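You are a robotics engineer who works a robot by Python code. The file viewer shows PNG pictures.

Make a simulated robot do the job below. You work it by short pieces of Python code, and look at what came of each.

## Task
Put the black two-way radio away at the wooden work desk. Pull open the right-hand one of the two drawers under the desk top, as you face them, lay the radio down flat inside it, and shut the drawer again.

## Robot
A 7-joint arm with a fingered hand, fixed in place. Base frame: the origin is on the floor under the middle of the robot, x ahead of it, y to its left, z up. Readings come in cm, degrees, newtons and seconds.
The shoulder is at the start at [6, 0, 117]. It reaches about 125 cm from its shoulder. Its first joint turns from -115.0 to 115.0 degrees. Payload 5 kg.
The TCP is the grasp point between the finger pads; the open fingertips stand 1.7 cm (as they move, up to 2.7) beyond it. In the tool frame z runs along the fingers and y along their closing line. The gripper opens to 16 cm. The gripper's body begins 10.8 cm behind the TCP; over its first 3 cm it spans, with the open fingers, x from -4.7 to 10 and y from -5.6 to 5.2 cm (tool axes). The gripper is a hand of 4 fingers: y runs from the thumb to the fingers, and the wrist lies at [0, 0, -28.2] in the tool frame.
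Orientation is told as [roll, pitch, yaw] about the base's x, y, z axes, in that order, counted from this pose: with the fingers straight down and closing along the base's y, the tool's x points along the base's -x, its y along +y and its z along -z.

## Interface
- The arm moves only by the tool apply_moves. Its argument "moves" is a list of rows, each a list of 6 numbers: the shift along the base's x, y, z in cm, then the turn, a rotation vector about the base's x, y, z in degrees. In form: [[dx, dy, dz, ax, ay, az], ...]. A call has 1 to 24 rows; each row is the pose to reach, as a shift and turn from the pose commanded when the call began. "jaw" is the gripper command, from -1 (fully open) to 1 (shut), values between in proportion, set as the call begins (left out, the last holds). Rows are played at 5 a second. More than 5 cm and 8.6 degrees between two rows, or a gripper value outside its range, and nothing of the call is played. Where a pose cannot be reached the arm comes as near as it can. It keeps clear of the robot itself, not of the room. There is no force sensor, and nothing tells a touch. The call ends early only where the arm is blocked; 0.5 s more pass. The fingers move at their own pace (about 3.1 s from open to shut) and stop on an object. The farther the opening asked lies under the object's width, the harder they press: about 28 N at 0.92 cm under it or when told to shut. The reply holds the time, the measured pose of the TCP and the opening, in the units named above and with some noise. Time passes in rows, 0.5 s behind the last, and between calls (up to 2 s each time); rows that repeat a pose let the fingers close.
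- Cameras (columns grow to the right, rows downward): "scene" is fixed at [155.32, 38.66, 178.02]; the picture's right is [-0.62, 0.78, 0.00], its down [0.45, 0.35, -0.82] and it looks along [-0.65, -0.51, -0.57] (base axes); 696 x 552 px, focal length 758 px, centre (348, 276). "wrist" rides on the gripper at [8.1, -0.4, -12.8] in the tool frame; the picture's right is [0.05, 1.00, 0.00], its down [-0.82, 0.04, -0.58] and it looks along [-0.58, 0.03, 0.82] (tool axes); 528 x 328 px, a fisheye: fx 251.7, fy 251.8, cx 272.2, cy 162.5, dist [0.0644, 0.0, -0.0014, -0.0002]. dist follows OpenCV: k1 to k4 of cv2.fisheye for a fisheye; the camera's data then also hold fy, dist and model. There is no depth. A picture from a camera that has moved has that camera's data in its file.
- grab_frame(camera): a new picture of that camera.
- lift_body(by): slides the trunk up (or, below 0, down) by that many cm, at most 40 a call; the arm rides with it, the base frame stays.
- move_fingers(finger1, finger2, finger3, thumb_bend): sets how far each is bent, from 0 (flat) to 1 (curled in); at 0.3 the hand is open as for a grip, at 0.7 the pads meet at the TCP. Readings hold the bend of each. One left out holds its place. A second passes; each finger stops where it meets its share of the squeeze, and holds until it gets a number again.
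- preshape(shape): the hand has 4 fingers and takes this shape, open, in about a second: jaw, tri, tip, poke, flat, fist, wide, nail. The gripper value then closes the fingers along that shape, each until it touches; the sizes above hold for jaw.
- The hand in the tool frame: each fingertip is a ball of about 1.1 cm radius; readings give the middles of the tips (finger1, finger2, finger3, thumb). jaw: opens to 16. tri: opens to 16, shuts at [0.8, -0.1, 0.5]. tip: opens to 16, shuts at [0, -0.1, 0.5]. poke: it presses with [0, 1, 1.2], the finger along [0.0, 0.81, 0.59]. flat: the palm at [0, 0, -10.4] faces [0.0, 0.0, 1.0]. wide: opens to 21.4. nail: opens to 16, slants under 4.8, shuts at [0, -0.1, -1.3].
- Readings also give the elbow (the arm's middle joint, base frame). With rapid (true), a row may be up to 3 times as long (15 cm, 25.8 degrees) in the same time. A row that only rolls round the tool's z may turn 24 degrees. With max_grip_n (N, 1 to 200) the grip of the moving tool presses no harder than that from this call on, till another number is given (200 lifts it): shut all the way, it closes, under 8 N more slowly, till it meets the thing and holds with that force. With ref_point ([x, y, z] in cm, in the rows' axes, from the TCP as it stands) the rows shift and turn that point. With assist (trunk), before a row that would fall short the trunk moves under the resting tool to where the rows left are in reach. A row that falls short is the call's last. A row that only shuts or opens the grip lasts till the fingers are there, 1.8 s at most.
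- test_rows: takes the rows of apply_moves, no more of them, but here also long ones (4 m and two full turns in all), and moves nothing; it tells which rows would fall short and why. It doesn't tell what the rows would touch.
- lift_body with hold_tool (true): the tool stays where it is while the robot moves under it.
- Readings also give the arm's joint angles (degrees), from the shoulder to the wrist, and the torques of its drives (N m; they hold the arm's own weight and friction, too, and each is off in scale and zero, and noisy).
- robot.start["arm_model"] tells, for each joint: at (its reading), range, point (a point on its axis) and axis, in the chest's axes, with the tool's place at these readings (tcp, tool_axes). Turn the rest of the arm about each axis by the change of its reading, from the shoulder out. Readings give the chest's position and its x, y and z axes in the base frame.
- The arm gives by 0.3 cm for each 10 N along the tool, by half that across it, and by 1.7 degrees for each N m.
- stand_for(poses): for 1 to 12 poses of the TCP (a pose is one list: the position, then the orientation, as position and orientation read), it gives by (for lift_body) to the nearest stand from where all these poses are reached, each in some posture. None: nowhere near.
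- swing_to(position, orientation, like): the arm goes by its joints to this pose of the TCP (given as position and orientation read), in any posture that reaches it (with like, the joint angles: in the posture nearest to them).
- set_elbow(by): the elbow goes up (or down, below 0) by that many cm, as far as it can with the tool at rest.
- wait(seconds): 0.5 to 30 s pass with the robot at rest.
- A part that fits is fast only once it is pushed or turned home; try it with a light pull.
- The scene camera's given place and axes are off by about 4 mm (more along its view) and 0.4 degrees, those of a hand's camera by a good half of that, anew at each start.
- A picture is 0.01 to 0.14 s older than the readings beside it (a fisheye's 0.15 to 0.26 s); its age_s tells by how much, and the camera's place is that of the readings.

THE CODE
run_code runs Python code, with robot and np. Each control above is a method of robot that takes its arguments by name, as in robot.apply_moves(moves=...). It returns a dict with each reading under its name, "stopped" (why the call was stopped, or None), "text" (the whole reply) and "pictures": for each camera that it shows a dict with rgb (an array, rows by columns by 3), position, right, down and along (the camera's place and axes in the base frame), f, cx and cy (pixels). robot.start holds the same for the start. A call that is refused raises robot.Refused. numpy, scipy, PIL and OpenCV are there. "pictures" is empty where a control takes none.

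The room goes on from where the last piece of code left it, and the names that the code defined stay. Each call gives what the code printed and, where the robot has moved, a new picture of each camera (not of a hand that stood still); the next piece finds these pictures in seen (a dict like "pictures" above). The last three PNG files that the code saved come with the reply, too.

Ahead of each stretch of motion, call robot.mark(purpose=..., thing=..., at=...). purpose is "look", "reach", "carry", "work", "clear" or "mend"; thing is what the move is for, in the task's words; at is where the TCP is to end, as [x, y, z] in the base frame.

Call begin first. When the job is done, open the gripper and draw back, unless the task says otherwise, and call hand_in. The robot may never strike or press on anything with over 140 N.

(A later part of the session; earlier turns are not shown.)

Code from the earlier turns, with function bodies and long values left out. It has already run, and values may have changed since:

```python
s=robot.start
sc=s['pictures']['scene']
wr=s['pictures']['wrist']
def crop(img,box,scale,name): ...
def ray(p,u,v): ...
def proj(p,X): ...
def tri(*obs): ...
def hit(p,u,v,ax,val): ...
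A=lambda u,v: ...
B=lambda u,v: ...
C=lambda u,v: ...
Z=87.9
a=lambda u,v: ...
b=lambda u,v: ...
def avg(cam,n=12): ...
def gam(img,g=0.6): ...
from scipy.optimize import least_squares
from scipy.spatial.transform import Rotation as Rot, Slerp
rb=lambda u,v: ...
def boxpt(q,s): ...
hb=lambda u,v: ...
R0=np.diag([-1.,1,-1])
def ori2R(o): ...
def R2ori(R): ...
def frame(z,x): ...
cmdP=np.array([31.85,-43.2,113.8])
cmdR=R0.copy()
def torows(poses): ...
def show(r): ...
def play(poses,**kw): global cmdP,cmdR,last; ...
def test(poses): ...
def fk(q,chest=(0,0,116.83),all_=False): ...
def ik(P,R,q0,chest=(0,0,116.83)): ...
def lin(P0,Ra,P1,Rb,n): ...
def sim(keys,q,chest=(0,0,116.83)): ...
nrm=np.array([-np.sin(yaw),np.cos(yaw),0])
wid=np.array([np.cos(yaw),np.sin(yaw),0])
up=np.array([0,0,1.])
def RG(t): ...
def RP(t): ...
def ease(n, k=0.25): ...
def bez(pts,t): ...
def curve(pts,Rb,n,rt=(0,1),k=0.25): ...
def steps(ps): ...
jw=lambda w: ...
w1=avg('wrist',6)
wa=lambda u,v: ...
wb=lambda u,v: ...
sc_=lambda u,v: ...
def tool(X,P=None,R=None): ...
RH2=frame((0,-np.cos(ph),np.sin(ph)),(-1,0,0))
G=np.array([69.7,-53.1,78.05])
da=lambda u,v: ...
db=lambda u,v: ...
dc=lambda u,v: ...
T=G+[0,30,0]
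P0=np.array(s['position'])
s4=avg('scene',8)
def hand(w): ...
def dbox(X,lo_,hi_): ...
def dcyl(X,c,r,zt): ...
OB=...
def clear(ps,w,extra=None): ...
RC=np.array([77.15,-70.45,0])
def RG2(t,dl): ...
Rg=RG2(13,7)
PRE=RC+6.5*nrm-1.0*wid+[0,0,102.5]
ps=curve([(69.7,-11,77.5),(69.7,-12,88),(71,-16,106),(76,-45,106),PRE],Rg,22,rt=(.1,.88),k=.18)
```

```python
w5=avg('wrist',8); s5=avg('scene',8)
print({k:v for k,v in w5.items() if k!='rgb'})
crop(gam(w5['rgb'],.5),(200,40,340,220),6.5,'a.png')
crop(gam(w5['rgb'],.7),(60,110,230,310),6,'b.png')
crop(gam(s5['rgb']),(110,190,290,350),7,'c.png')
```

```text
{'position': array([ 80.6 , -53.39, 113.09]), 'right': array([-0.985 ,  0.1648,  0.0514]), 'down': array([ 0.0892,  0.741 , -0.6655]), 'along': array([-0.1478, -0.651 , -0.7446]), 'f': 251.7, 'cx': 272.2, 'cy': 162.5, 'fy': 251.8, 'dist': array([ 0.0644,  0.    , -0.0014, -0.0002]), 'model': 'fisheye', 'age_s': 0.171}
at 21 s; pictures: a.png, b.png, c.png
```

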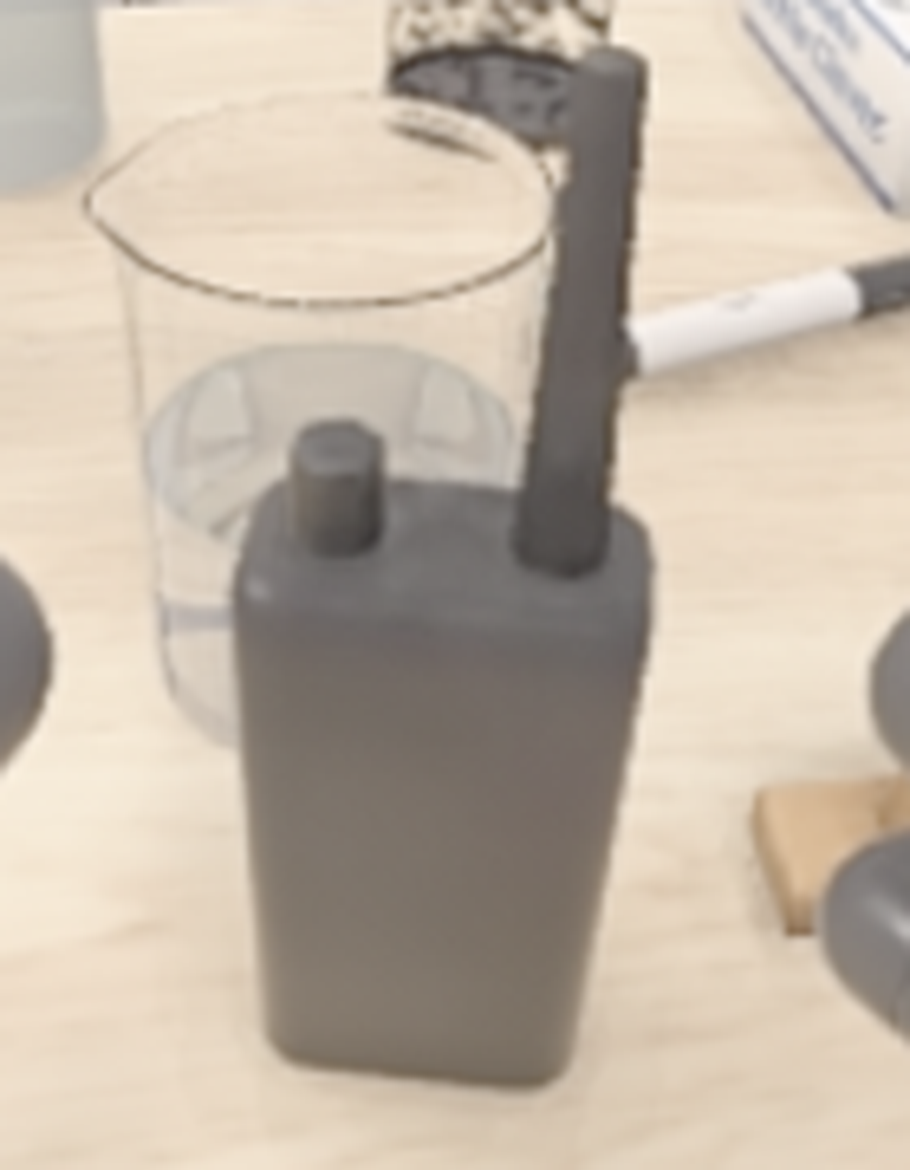

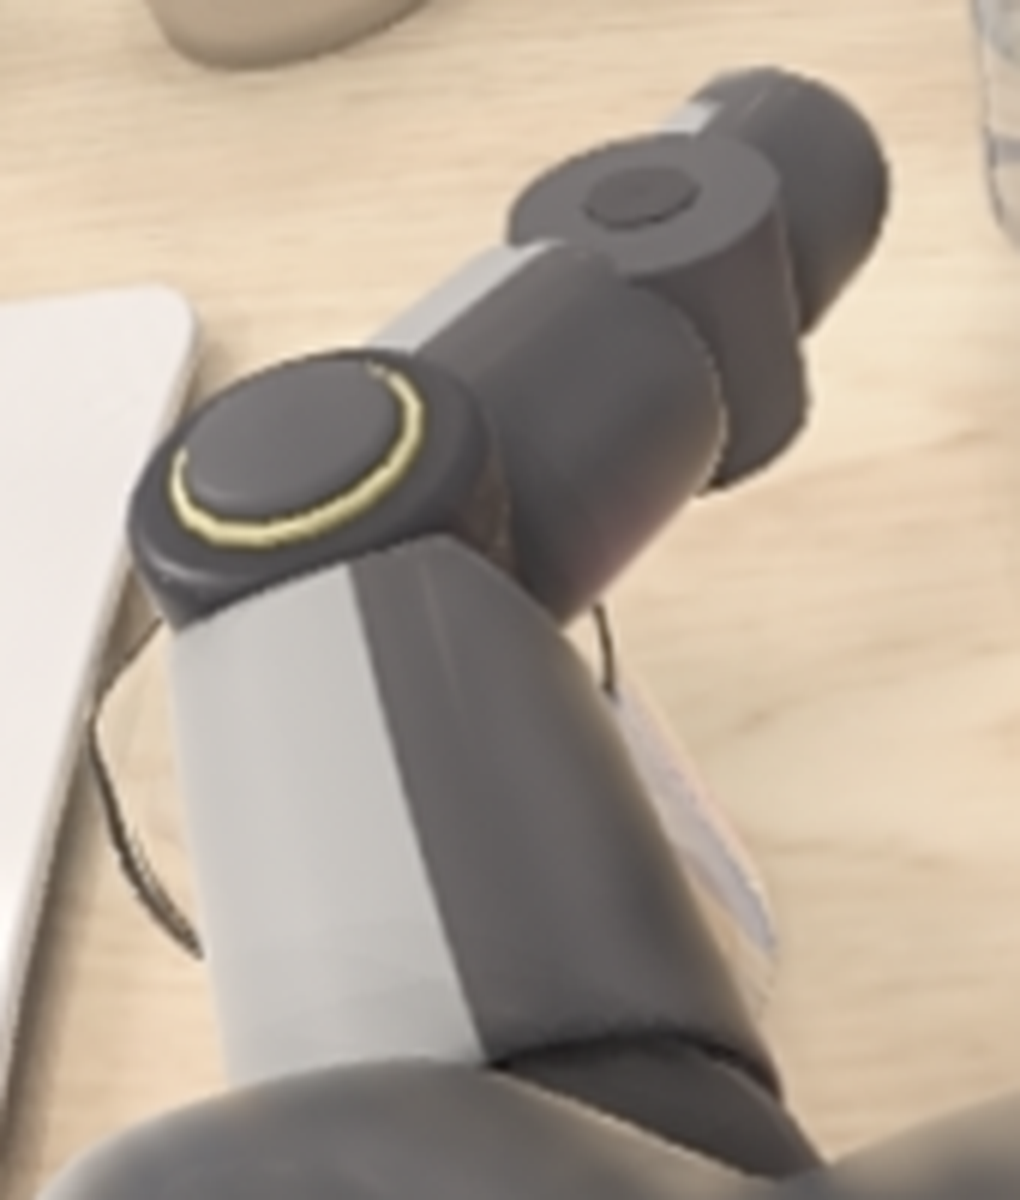

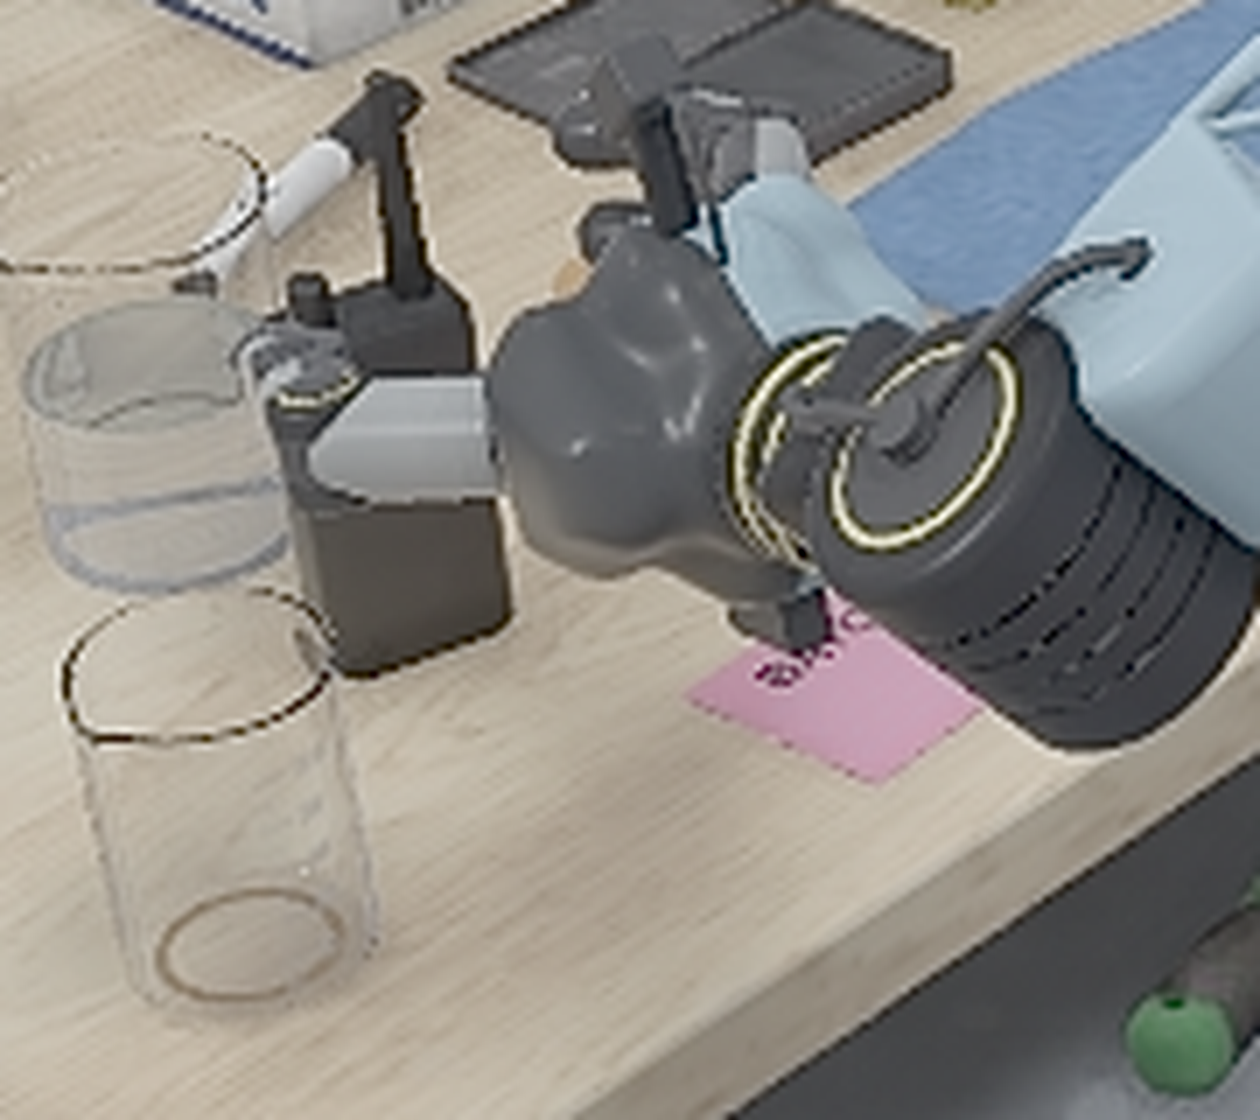

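```python
wa5=lambda u,v:(200+u/6.5-.5,40+v/6.5-.5)
wb5=lambda u,v:(60+u/6-.5,110+v/6-.5)
silw=[(236,600),(250,820),(266,1030),(300,1066),(420,1078),(530,1086),(575,1040),(615,830),(652,580),(430,481),(490,486),(260,505),(640,522)]
sils=[(222,480),(250,680),(278,830),(370,972),(470,937),(570,897),(582,860),(552,630),(523,445),(240,453),(365,408),(495,410)]
def sil(q,p,pts,off=np.zeros(3)):
    cx,cy,yw,w,d,h,rr=q; R=Rot.from_euler('z',yw).as_matrix(); C=np.array([cx,cy,Z+h/2]); e=np.array([w,d,h])/2-rr; out=[]
    for uv in pts:
        o,dd=ray(p,*uv); o=o+off; t0=(C-o)@dd; X=(o+np.outer(t0+np.linspace(-9,9,900),dd)-C)@R
        out.append(dbox(X,-e,e).min()-rr)
    return np.array(out)
W=[wa5(*p) for p in silw]; S_=[rb(*p) for p in sils]
f=lambda x:np.concatenate([sil(x[:7],w5,W)*2,sil(x[:7],sc,S_,x[7:]),x[7:]*.15])
r=least_squares(f,[77.1,-70.5,-.3,5.5,3,11,.5,0,0,0],diff_step=1e-4); fq=r.x; print(fq.round(2),np.degrees(fq[2]),r.fun.round(2))
print('ant',tri((w5,*wa5(610,62)),(sc,*rb(392,108)),(w1,*wb(137,150))))
print('ant base',hit(w5,*wa5(562,548),2,Z+fq[5]),'knob base',hit(w5,*wa5(338,532),2,Z+fq[5]))
for uv in ((598,610),(612,690),(160,622),(90,730),(130,865),(200,955)):
    X=hit(w5,*wb5(*uv),2,97.3); print('rim',X,np.linalg.norm(X[:2]-(89.75,-62.4)).round(2))
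Pn=np.array(last['position']);Rn=ori2R(last['orientation'])
def toolhit(p,uv,x):
    o,d=ray(p,*uv); o=Rn.T@(o-Pn); d=Rn.T@d; return (o+d*(x-o[0])/d[0]).round(2)
for nm,uv,x in (('knuckle',(295,445),1.6),('kn out',(128,520),1.2),('link out',(175,640),.7),('link out2',(230,1080),.7),('link in',(565,635),-.5),('link in2',(780,1080),-.4),('dip',(642,195),1.2)): print(nm,toolhit(w5,wb5(*uv),x))
```

```text
[ 77.39 -70.16  -0.24   5.54   3.24  11.4    0.73  -0.11  -0.14  -0.28] -13.516307293821983 [-0.04 -0.02  0.02 -0.    0.02 -0.03 -0.08 -0.01  0.08 -0.   -0.   -0.01
 -0.04 -0.03  0.08  0.05 -0.01  0.03  0.03 -0.05  0.04  0.03 -0.    0.01
  0.08 -0.02 -0.02 -0.04]
ant (array([ 75.91, -69.65, 106.37]), [0.24, 0.11, 0.18])
ant base [ 75.94 -69.72  99.3 ] knob base [ 78.86 -70.37  99.3 ]
rim [ 86.58 -63.44  97.3 ] 3.34
rim [ 86.3 -62.3  97.3] 3.45
rim [ 92.93 -63.67  97.3 ] 3.42
rim [ 93.59 -62.09  97.3 ] 3.85
rim [ 92.47 -60.23  97.3 ] 3.48
rim [ 91.22 -59.1   97.3 ] 3.61
knuckle [ 1.6  -7.03 -5.75]
kn out [ 1.2  -8.42 -6.27]
link out [ 0.7  -7.82 -6.9 ]
link out2 [ 0.7  -5.73 -9.95]
link in [-0.5  -5.56 -5.4 ]
link in2 [-0.4  -2.97 -8.9 ]
dip [ 1.2  -5.86 -1.63]
at 21 s; pictures: none, as the robot has not moved
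```

```python
def hand(w):
    k=np.interp(w,[0,4,8,12,16],[5.3,6.1,7.0,7.0,6.7]); t=w/2+1.1; S=[]
    def seg(a,b,r,n=7):
        for u in np.linspace(0,1,n): S.append((*(np.array(a)*(1-u)+np.array(b)*u),r))
    seg((0,-t-.2,.45),(0,-k,-5.5),1.3); seg((0,-k,-5.5),(0,-3.7,-10.8),1.45,9)
    for x in (-1.6,1.6): S.append((x*.5,-k,-5.5,1.4))
    for x in (-3,0,3):
        seg((x,t,.65),(x,k-.2,-5),1.25); seg((x,k-.2,-5),(x,3.9,-11),1.35)
    for x in (-4,-2,0,2,4):
        for y in (-4.7,-2,0,2,4.3):
            for z in (-11.4,-13,-14.5,-16): S.append((x,y,z,1.0))
    seg((0,0,-18),(0,0,-22),4.2,3); S.append((0,0,-28.2,7.5)); S.append((8.1,-.4,-13.5,2.5))
    return np.array(S)
OB['b1']=lambda X:dcyl(X,(89.75,-62.4),3.5,97.3)
yaw=fq[2]; nrm=np.array([-np.sin(yaw),np.cos(yaw),0]); wid=np.array([np.cos(yaw),np.sin(yaw),0]); RC=np.array([fq[0],fq[1],0])
for t in (12,15):
  for dl in (3,5,8):
    for off in (0,.4):
        c=clear([(RC+.75*nrm-off*wid+[0,0,95.3],RG2(t,dl))],8.0); print(t,dl,off,c['b1'],c['stamp'],c['top'])
```

```text
12 3 0 (0.2, 0) (3.0, 0) (3.1, 0)
12 3 0.4 (0.5, 0) (2.8, 0) (3.1, 0)
12 5 0 (0.2, 0) (2.9, 0) (3.1, 0)
12 5 0.4 (0.5, 0) (2.7, 0) (3.1, 0)
12 8 0 (0.3, 0) (2.7, 0) (3.1, 0)
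12 8 0.4 (0.6, 0) (2.5, 0) (3.1, 0)
15 3 0 (0.2, 0) (3.1, 0) (3.1, 0)
15 3 0.4 (0.6, 0) (3.0, 0) (3.1, 0)
15 5 0 (0.3, 0) (3.0, 0) (3.1, 0)
15 5 0.4 (0.5, 0) (2.8, 0) (3.1, 0)
15 8 0 (0.3, 0) (2.8, 0) (3.1, 0)
15 8 0.4 (0.6, 0) (2.6, 0) (3.1, 0)
at 21 s; pictures: none, as the robot has not moved
```

```python
Rg=RG2(12,3); GR=RC+.65*nrm-1.5*wid+[0,0,95.4]
ps=curve([GR+[0,0,7.3]+.5*nrm,GR+[0,0,5],GR],Rg,10,rt=(0,.6),k=.35)
print(steps(ps),GR); print(clear(ps,10.5))
OB['radio']=lambda X:dbox((X-(RC+[0,0,Z+5.7]))@np.array([wid,nrm,up]).T,-np.array([2.07,.92,5]),np.array([2.07,.92,5]))-.7
print(clear(ps,np.minimum(10.5,8.2+.7*np.arange(10)))['radio']); del OB['radio']
_=test(ps)
for t in ([3,2.4,.6],[0,2.4,.6],[-3,2.4,.6],[0,-5.4,.4]):
    X=GR+Rg@np.array(t)-RC; print(np.round([X@wid,X@nrm,X[2]],2))
```

```text
(np.float64(1.649453144053056), np.float64(0.27806936126133824)) [ 76.08663758 -69.18173201  95.4       ]
{'top': (3.2, 9), 'front': (15.3, 9), 'bar': (20.7, 9), 'floor': (18.0, 9), 'b1': (1.4, 7), 'b2': (5.5, 7), 'stamp': (2.1, 9)}
(1.0, 9)
every row is in reach
fingertips at the last pose, as now bent (base frame): [[70.9, -69.4, 98.3], [71.0, -68.8, 95.3], [71.1, -68.2, 92.4], [81.3, -70.5, 95.4]]
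[-3.83 -0.68 98.21]
[-3.870e+00 -6.000e-02  9.528e+01]
[-3.9   0.56 92.34]
[ 3.91  0.54 95.32]
at 21 s; pictures: scene, wrist
```

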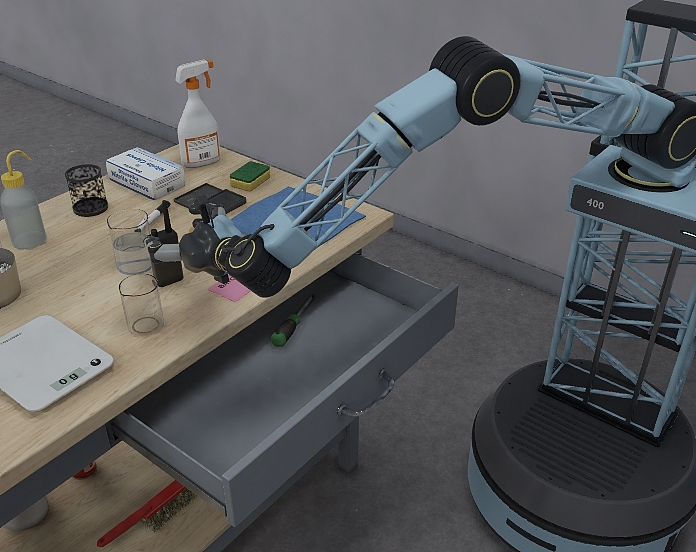

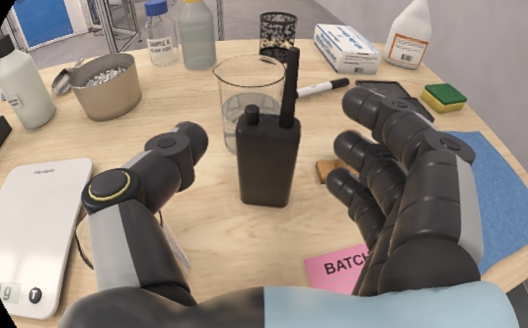

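```python
GR=RC+.75*nrm-1.5*wid+[0,0,95.4]
ps=curve([GR+[0,0,7.3]+.3*nrm,GR+[0,0,5],GR],Rg,10,rt=(0,.6),k=.35)
robot.mark(purpose='reach',thing='black two-way radio',at=GR.round(1).tolist())
r=play(ps,jaw=jw(10.4))
w6=avg('wrist',4); s6=avg('scene',4)
crop(gam(w6['rgb'],.55),(0,0,528,328),2.5,'a.png')
crop(gam(s6['rgb']),(100,190,280,350),7,'c.png')
```

```text
t 23.1
stopped None
position [76.29, -69.06, 95.48]
orientation [-0.3, 77.8, 79.2]
grip_width 10.05
bend [0.44, 0.44, 0.44, 0.45]
fingertips [[2.96, 6.21, 0.6], [0.07, 6.24, 0.56], [-2.97, 6.22, 0.59], [0.0, -6.48, 0.44]]
joint angles [26.7, 71.9, -5.2, 59.5, -88.6, 65.5, -140.0]
joint torques [0.82, -51.83, -0.68, -11.8, -1.46, 1.45, 0.3]
elbow [49.29, -22.18, 128.34]
chest position [-0.04, -0.05, 117.0]
cmd [ 76.11 -69.08  95.4 ] [-0.  78.  79.5]
at 23 s; pictures: scene, wrist, a.png, c.png
```

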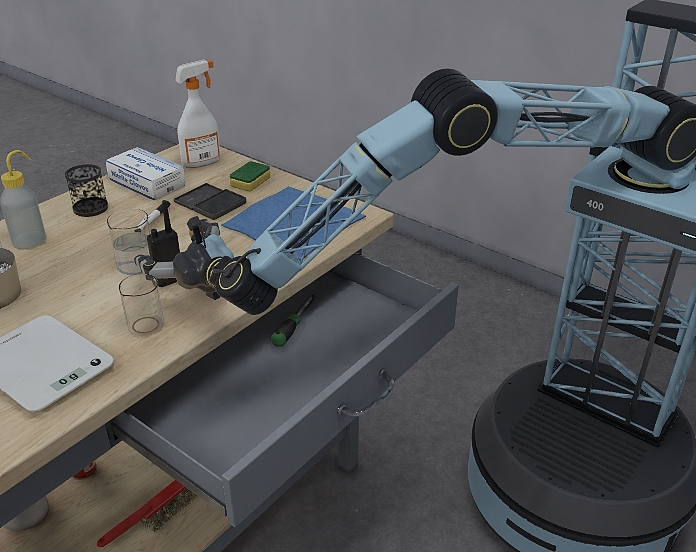

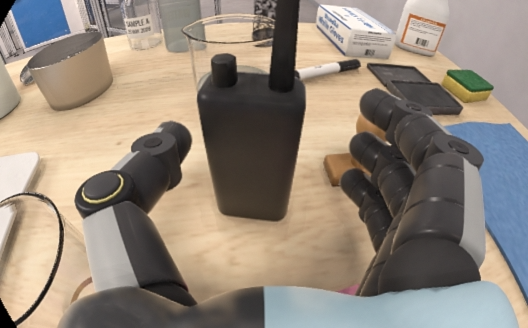

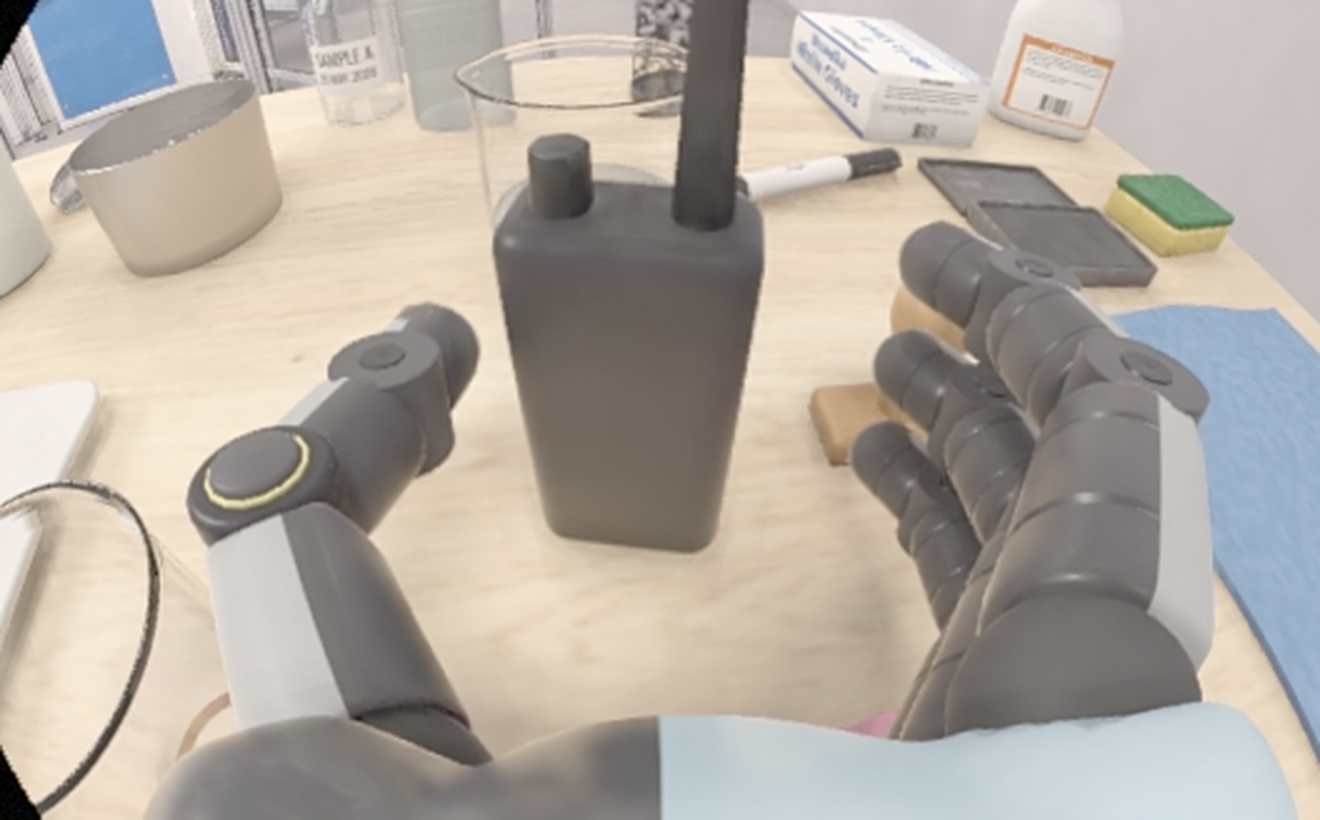

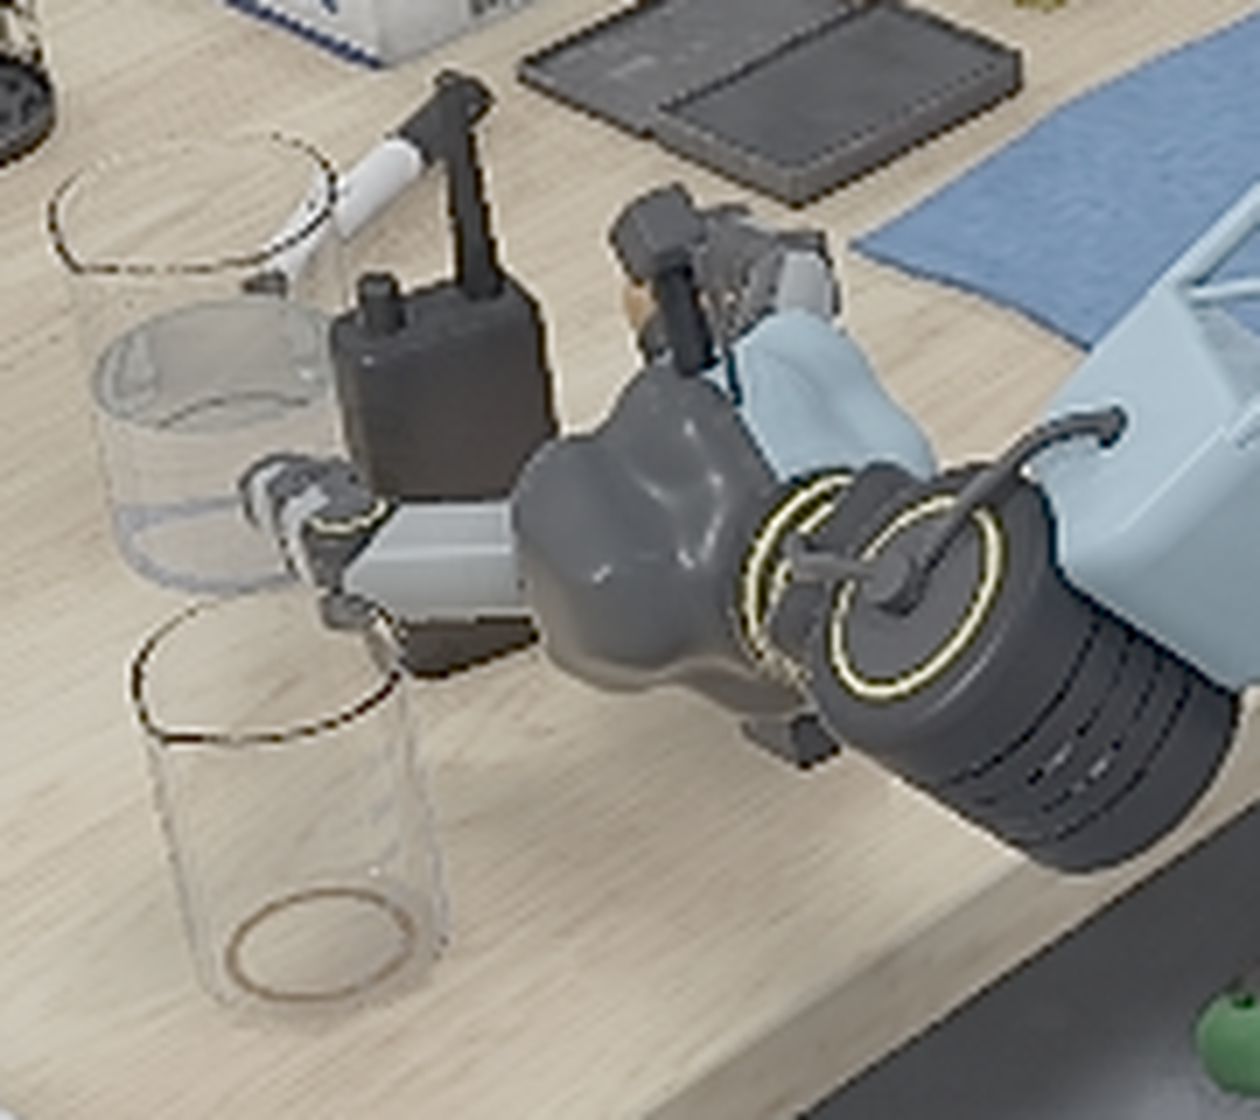

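```python
r=robot.move_fingers(finger1=.70,finger2=.70,finger3=.70,thumb_bend=.57); show(r); last=r
```

```text
t 24.3
stopped None
position [76.27, -69.07, 95.46]
orientation [0.1, 77.7, 79.4]
grip_width 6.75
bend [0.57, 0.56, 0.57, 0.56]
fingertips [[2.97, 3.47, 1.04], [0.0, 3.58, 1.05], [-2.97, 3.59, 0.97], [-0.06, -4.09, 0.49]]
joint angles [26.7, 71.9, -5.2, 59.5, -88.5, 65.5, -140.1]
joint torques [-0.06, -52.2, -0.78, -12.52, -1.53, 1.41, 0.24]
elbow [49.49, -22.43, 128.53]
chest position [-0.04, -0.06, 117.0]
at 24 s; pictures: scene, wrist
```

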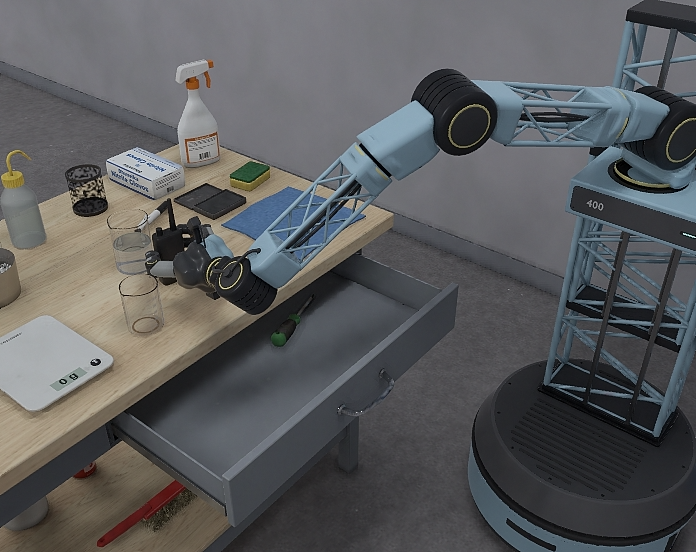

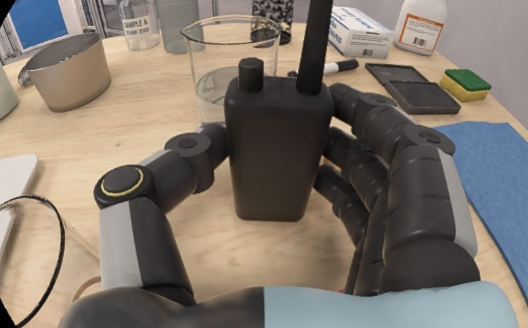

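```python
g=robot.grab_frame(camera='wrist'); print(g['text'],g['taken'])
w7=avg('wrist',6); s7=avg('scene',6)
crop(gam(w7['rgb'],.5),(150,0,400,250),5,'a.png')
crop(gam(s7['rgb'],.5),(120,185,240,305),9,'c.png')
t=robot.test_rows(moves=[[0,0,0.5,0,0,0]]); print(t['text'])
```

```text
taken 
every row is in reach
fingertips at the last pose, as now bent (base frame): [[72.4, -70.0, 98.7], [72.4, -69.4, 95.7], [72.6, -68.8, 92.8], [80.1, -70.2, 95.9]]
at 24 s; pictures: scene, wrist, a.png, c.png
```

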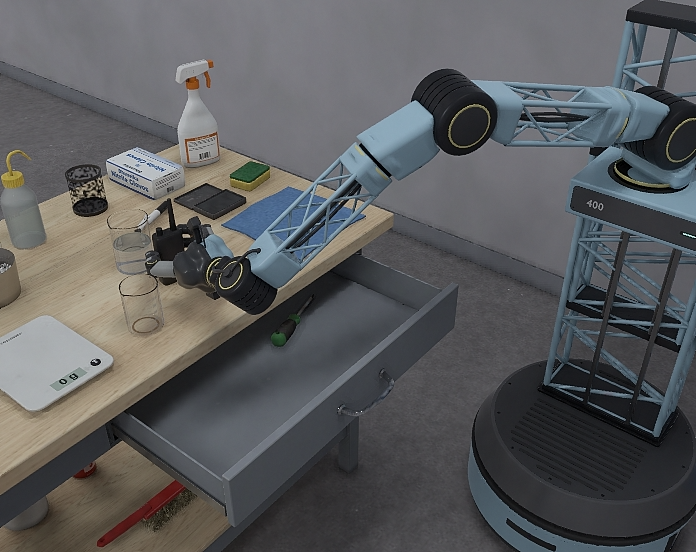

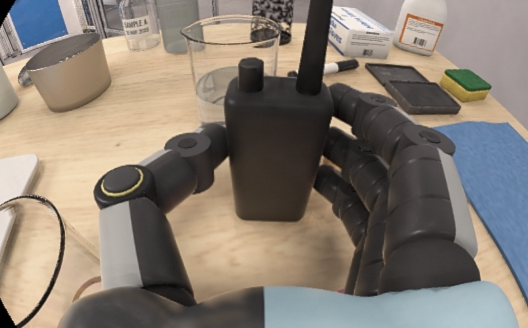

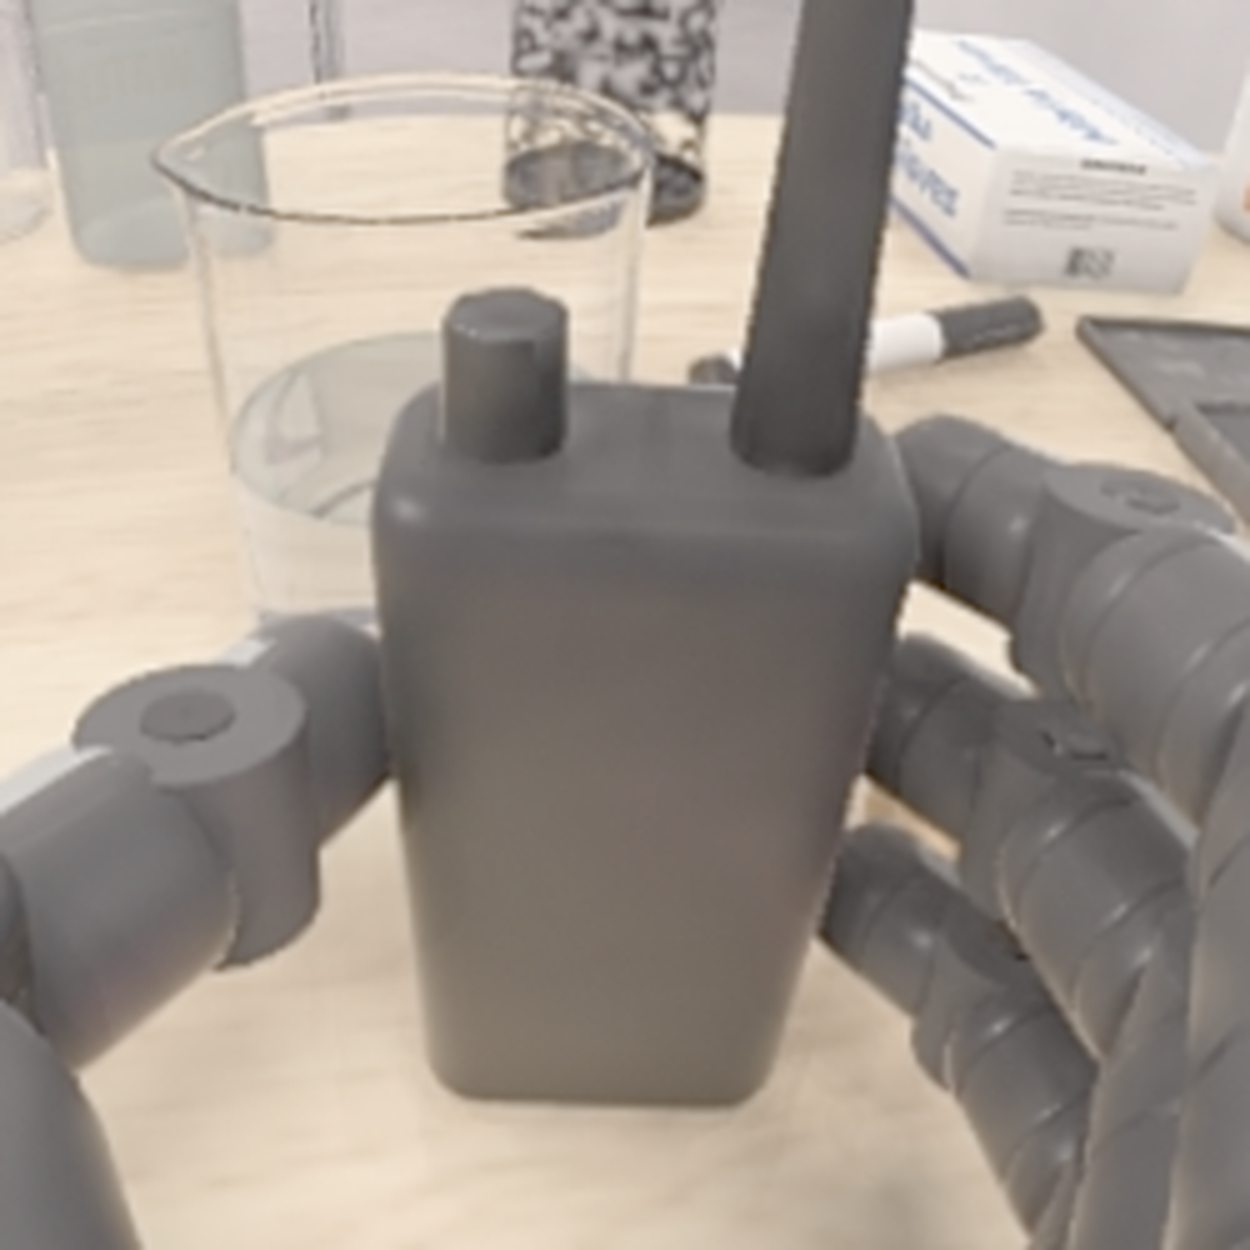

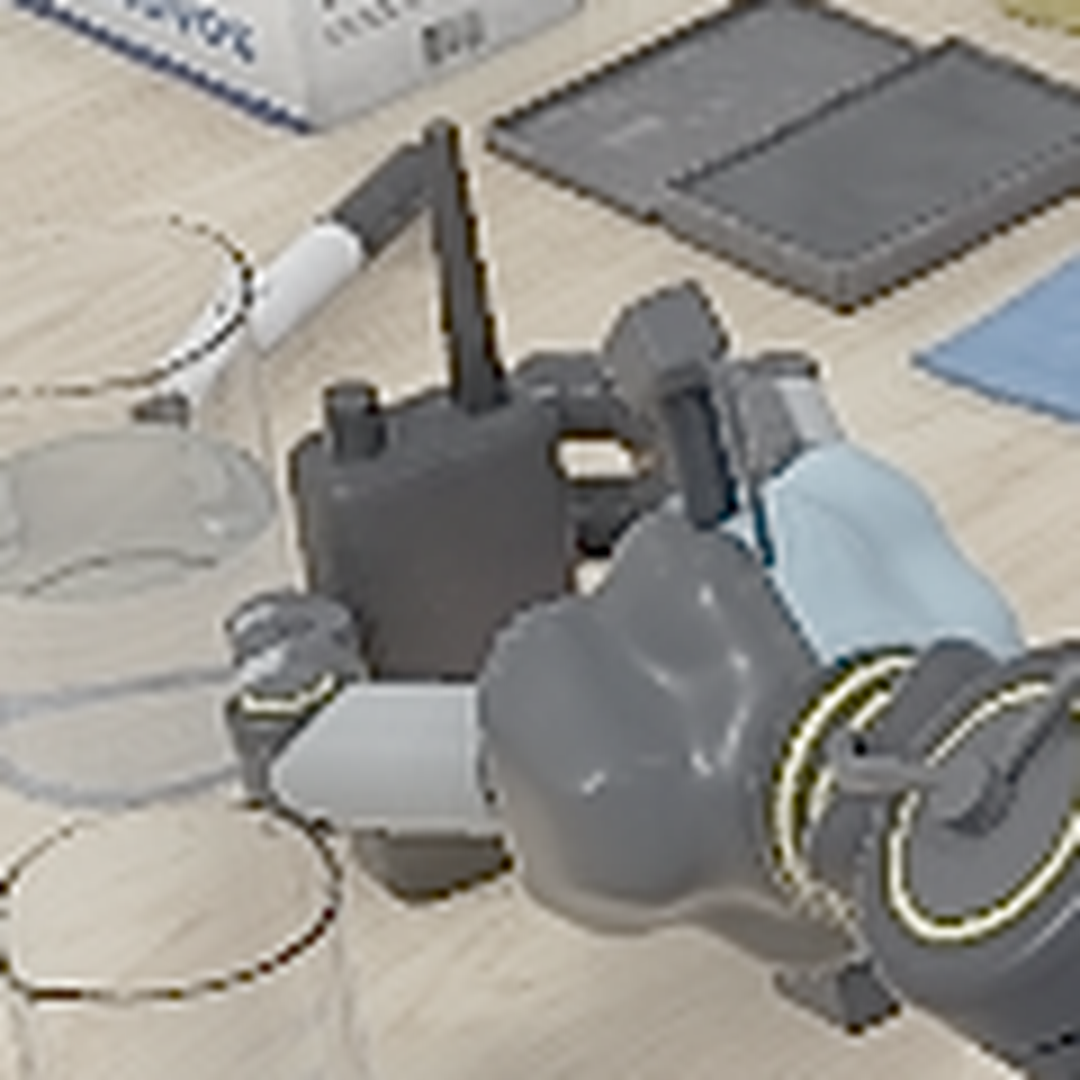

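```python
wa7=lambda u,v:(150+u/5-.5,v/5-.5)
W7=[wa7(*p) for p in [(372,520),(398,780),(428,1050),(480,1099),(600,1103),(720,1106),(775,1055),(845,810),(918,540),(600,382),(690,385),(405,408),(880,430)]]
def sil6(C,R,p,pts,dims=None):
    w,d,h,rr=fq[3:7] if dims is None else dims; e=np.array([w,d,h])/2-rr; out=[]
    for uv in pts:
        o,dd=ray(p,*uv); t0=(C-o)@dd; X=(o+np.outer(t0+np.linspace(-9,9,900),dd)-C)@R
        out.append(dbox(X,-e,e).min()-rr)
    return np.array(out)
Rr0=Rot.from_euler('z',yaw).as_matrix(); C0=RC+[-1,0.3,Z+5.7]
def fit6(p,pts,C0,Rr0,wr_=.01,wt=.02):
    f=lambda x:np.concatenate([sil6(C0+x[:3],Rot.from_rotvec(x[3:],degrees=True).as_matrix()@Rr0,p,pts),x[:3]*wt,x[3:]*wr_])
    r=least_squares(f,np.zeros(6)+1e-2,diff_step=1e-2,x_scale=[1,1,1,10,10,10]); print(r.x.round(2),r.fun.round(2)); return C0+r.x[:3],Rot.from_rotvec(r.x[3:],degrees=True).as_matrix()@Rr0
Cr,Rr=fit6(w7,W7,C0,Rr0)
Pn=np.array(last['position']);Rn=ori2R(last['orientation'])
Ct=Rn.T@(Cr-Pn); Rt=Rn.T@Rr; print(Cr,Ct,Rt.round(3))
for t in last['fingertips']: print((Rt.T@(np.array(t)-Ct)).round(2))
Rflat=np.array([[0,-1,0],[0,0,1],[-1,0,0]],float).T  # radio: width along -y, face up, antenna to -x
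print(np.linalg.det(Rflat)); Rp=Rflat@Rt.T; print(R2ori(Rp))
rad=[(*(Ct+Rt@np.array([u,v,w_])),.7) for u in(-2.07,0,2.07) for v in(-.92,.92) for w_ in(-5,-2.5,0,2.5,5)]+[(*(Ct+Rt@np.array([-1.5,0,w_])),.5) for w_ in(7,10,12.5)]
rad=np.array(rad)
OV=np.array([72,-38.5,88.])
ps=curve([cmdP+[0,0,14],(74,-64,108),(72,-42,108),(72,-38.5,102),OV],Rp,20,rt=(.14,.88),k=.25); print(steps(ps),clear(ps,5.5,rad)); print(np.array([p for p,_ in ps]).round(1)); _=test(ps)
```

```text
[-0.4   0.29  0.18 -0.42 -0.12  3.36] [ 0.02 -0.02 -0.02  0.    0.    0.01 -0.02 -0.03  0.04 -0.02  0.    0.
 -0.   -0.01  0.01  0.   -0.   -0.    0.03]
[ 75.99169155 -69.57429851  93.78172899] [-1.52324349  0.17923596  0.89217145] [[ 0.002 -0.22   0.976]
 [-1.     0.01   0.004]
 [-0.01  -0.976 -0.219]]
[-3.28 -1.1   4.36]
[-3.4  -0.46  1.46]
[-3.41  0.27 -1.41]
[4.28 0.03 1.5 ]
1.0
[  0.55815867 -12.68105894   0.10576044]
(np.float64(3.3048460691595127), np.float64(10.268551315045178)) {'top': (0.6, 0), 'front': (6.4, 19), 'bar': (10.7, 19), 'floor': (12.4, 19), 'b1': (1.8, 0), 'b2': (4.9, 0), 'stamp': (3.1, 0)}
[[ 76.1 -69.1  95.9]
 [ 76.1 -69.1  96.9]
 [ 76.1 -68.9  98.5]
 [ 75.9 -68.5 100.8]
 [ 75.6 -67.3 103.5]
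 [ 75.1 -64.8 105.5]
 [ 74.6 -61.7 106.5]
 [ 74.1 -58.4 106.7]
 [ 73.6 -55.1 106.5]
 [ 73.2 -51.9 106. ]
 [ 72.9 -48.8 105.1]
 [ 72.6 -45.8 103.7]
 [ 72.3 -43.1 101.8]
 [ 72.1 -40.9  99.3]
 [ 72.  -39.5  96.3]
 [ 72.  -38.8  93.4]
 [ 72.  -38.6  91.1]
 [ 72.  -38.5  89.5]
 [ 72.  -38.5  88.5]
 [ 72.  -38.5  88. ]]
every row is in reach
fingertips at the last pose, as now bent (base frame): [[69.3, -35.0, 86.4], [72.3, -34.9, 87.1], [75.2, -34.9, 87.8], [72.2, -42.6, 87.6]]
at 24 s; pictures: scene, wrist
```

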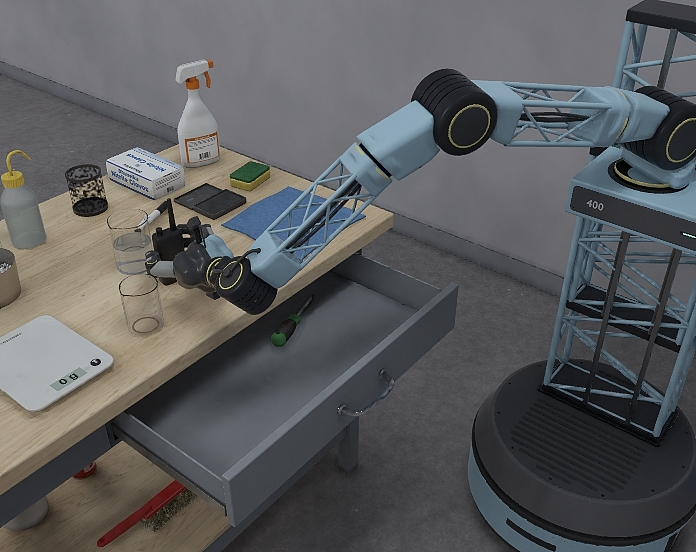

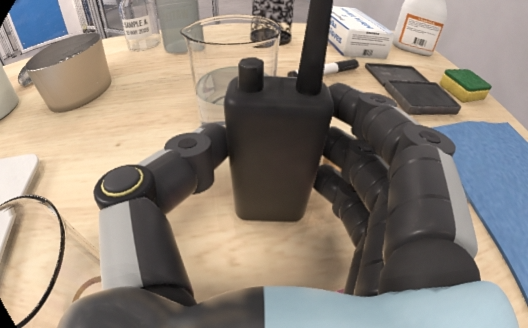

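```python
def curve2(pts,Rb,n,r0,r1,k=.25,kr=.25):
    ps=curve(pts,Rb,n,k=k); sl=Slerp([0,1],Rot.from_matrix([cmdR,Rb]))
    u=np.concatenate([np.zeros(r0),np.minimum(ease(r1-r0,kr),1),np.ones(n-r1)])
    return [(p,sl(t).as_matrix()) for (p,_),t in zip(ps,u)]
Rp=ori2R([0,-10,0])
ps=curve2([cmdP+[0,0,14],(74,-64,108),(72,-42,108),(72,-38.5,102),OV],Rp,24,4,23,k=.25,kr=.18); print(steps(ps),clear(ps[3:],5.5,rad))
assert steps(ps)[1]<8.5
r=play([(cmdP,cmdR)],jaw=1)
ft=np.array(r['fingertips']); gap=ft[:3,1].mean()-ft[3,1]-2.2; print('gap',gap)
if 4.9<gap<5.8 and np.ptp(ft[:3,1])<.5:
    robot.mark(purpose='carry',thing='black two-way radio',at=OV.tolist())
    r=play(ps)
```

```text
(np.float64(2.752434602883204), np.float64(7.215007313998256)) {'top': (3.9, 0), 'front': (6.5, 20), 'bar': (10.8, 20), 'floor': (12.4, 20), 'b1': (2.6, 0), 'b2': (5.1, 0), 'stamp': (3.9, 0)}
t 25.0
stopped None
position [76.28, -69.08, 95.46]
orientation [-0.5, 77.8, 78.8]
grip_width 4.69
bend [0.6, 0.6, 0.6, 0.54]
fingertips [[2.97, 2.88, 0.81], [-0.01, 3.14, 0.82], [-3.0, 3.02, 0.76], [-0.01, -4.45, 0.42]]
joint angles [26.7, 71.9, -5.2, 59.5, -88.5, 65.5, -140.0]
joint torques [-0.17, -51.49, -0.66, -12.87, -1.33, 1.58, 0.2]
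elbow [49.49, -22.43, 128.53]
chest position [-0.04, -0.06, 117.0]
cmd [ 76.11 -69.08  95.4 ] [-0.  78.  79.5]
gap 5.263333333333333
t 30.3
stopped None
position [71.93, -38.45, 88.02]
orientation [0.1, -9.9, 0.0]
grip_width 4.65
bend [0.6, 0.59, 0.59, 0.55]
fingertips [[3.0, 3.01, 0.74], [-0.03, 3.18, 0.75], [-2.98, 3.2, 0.81], [-0.04, -4.31, 0.46]]
joint angles [49.9, 49.8, 25.7, 93.4, -25.2, 33.7, -103.7]
joint torques [0.37, -43.34, 9.61, -10.74, 0.12, -0.51, 0.22]
elbow [33.64, -29.66, 146.38]
chest position [0.03, -0.06, 117.39]
cmd [ 72.  -38.5  88. ] [ -0. -10.   0.]
at 30 s; pictures: scene, wrist
```

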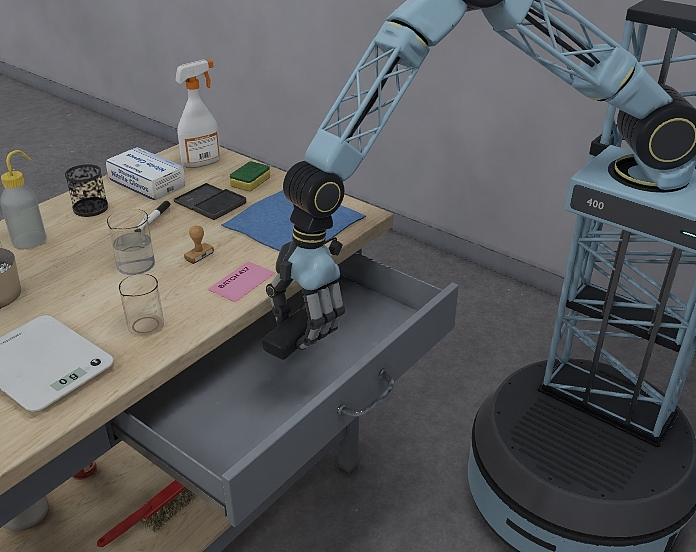

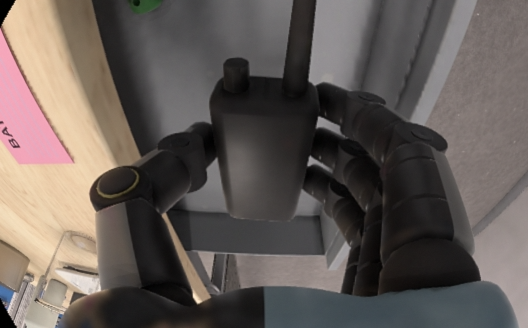

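```python
w8=avg('wrist',8); s8=avg('scene',6)
crop(gam(w8['rgb'],.5),(150,0,400,250),5,'a.png')
crop(gam(w8['rgb'],.55),(0,0,528,328),2.5,'b.png')
crop(gam(s8['rgb'],.5),(240,250,380,390),8,'c.png')
```

```text
at 30 s; pictures: a.png, b.png, c.png
```

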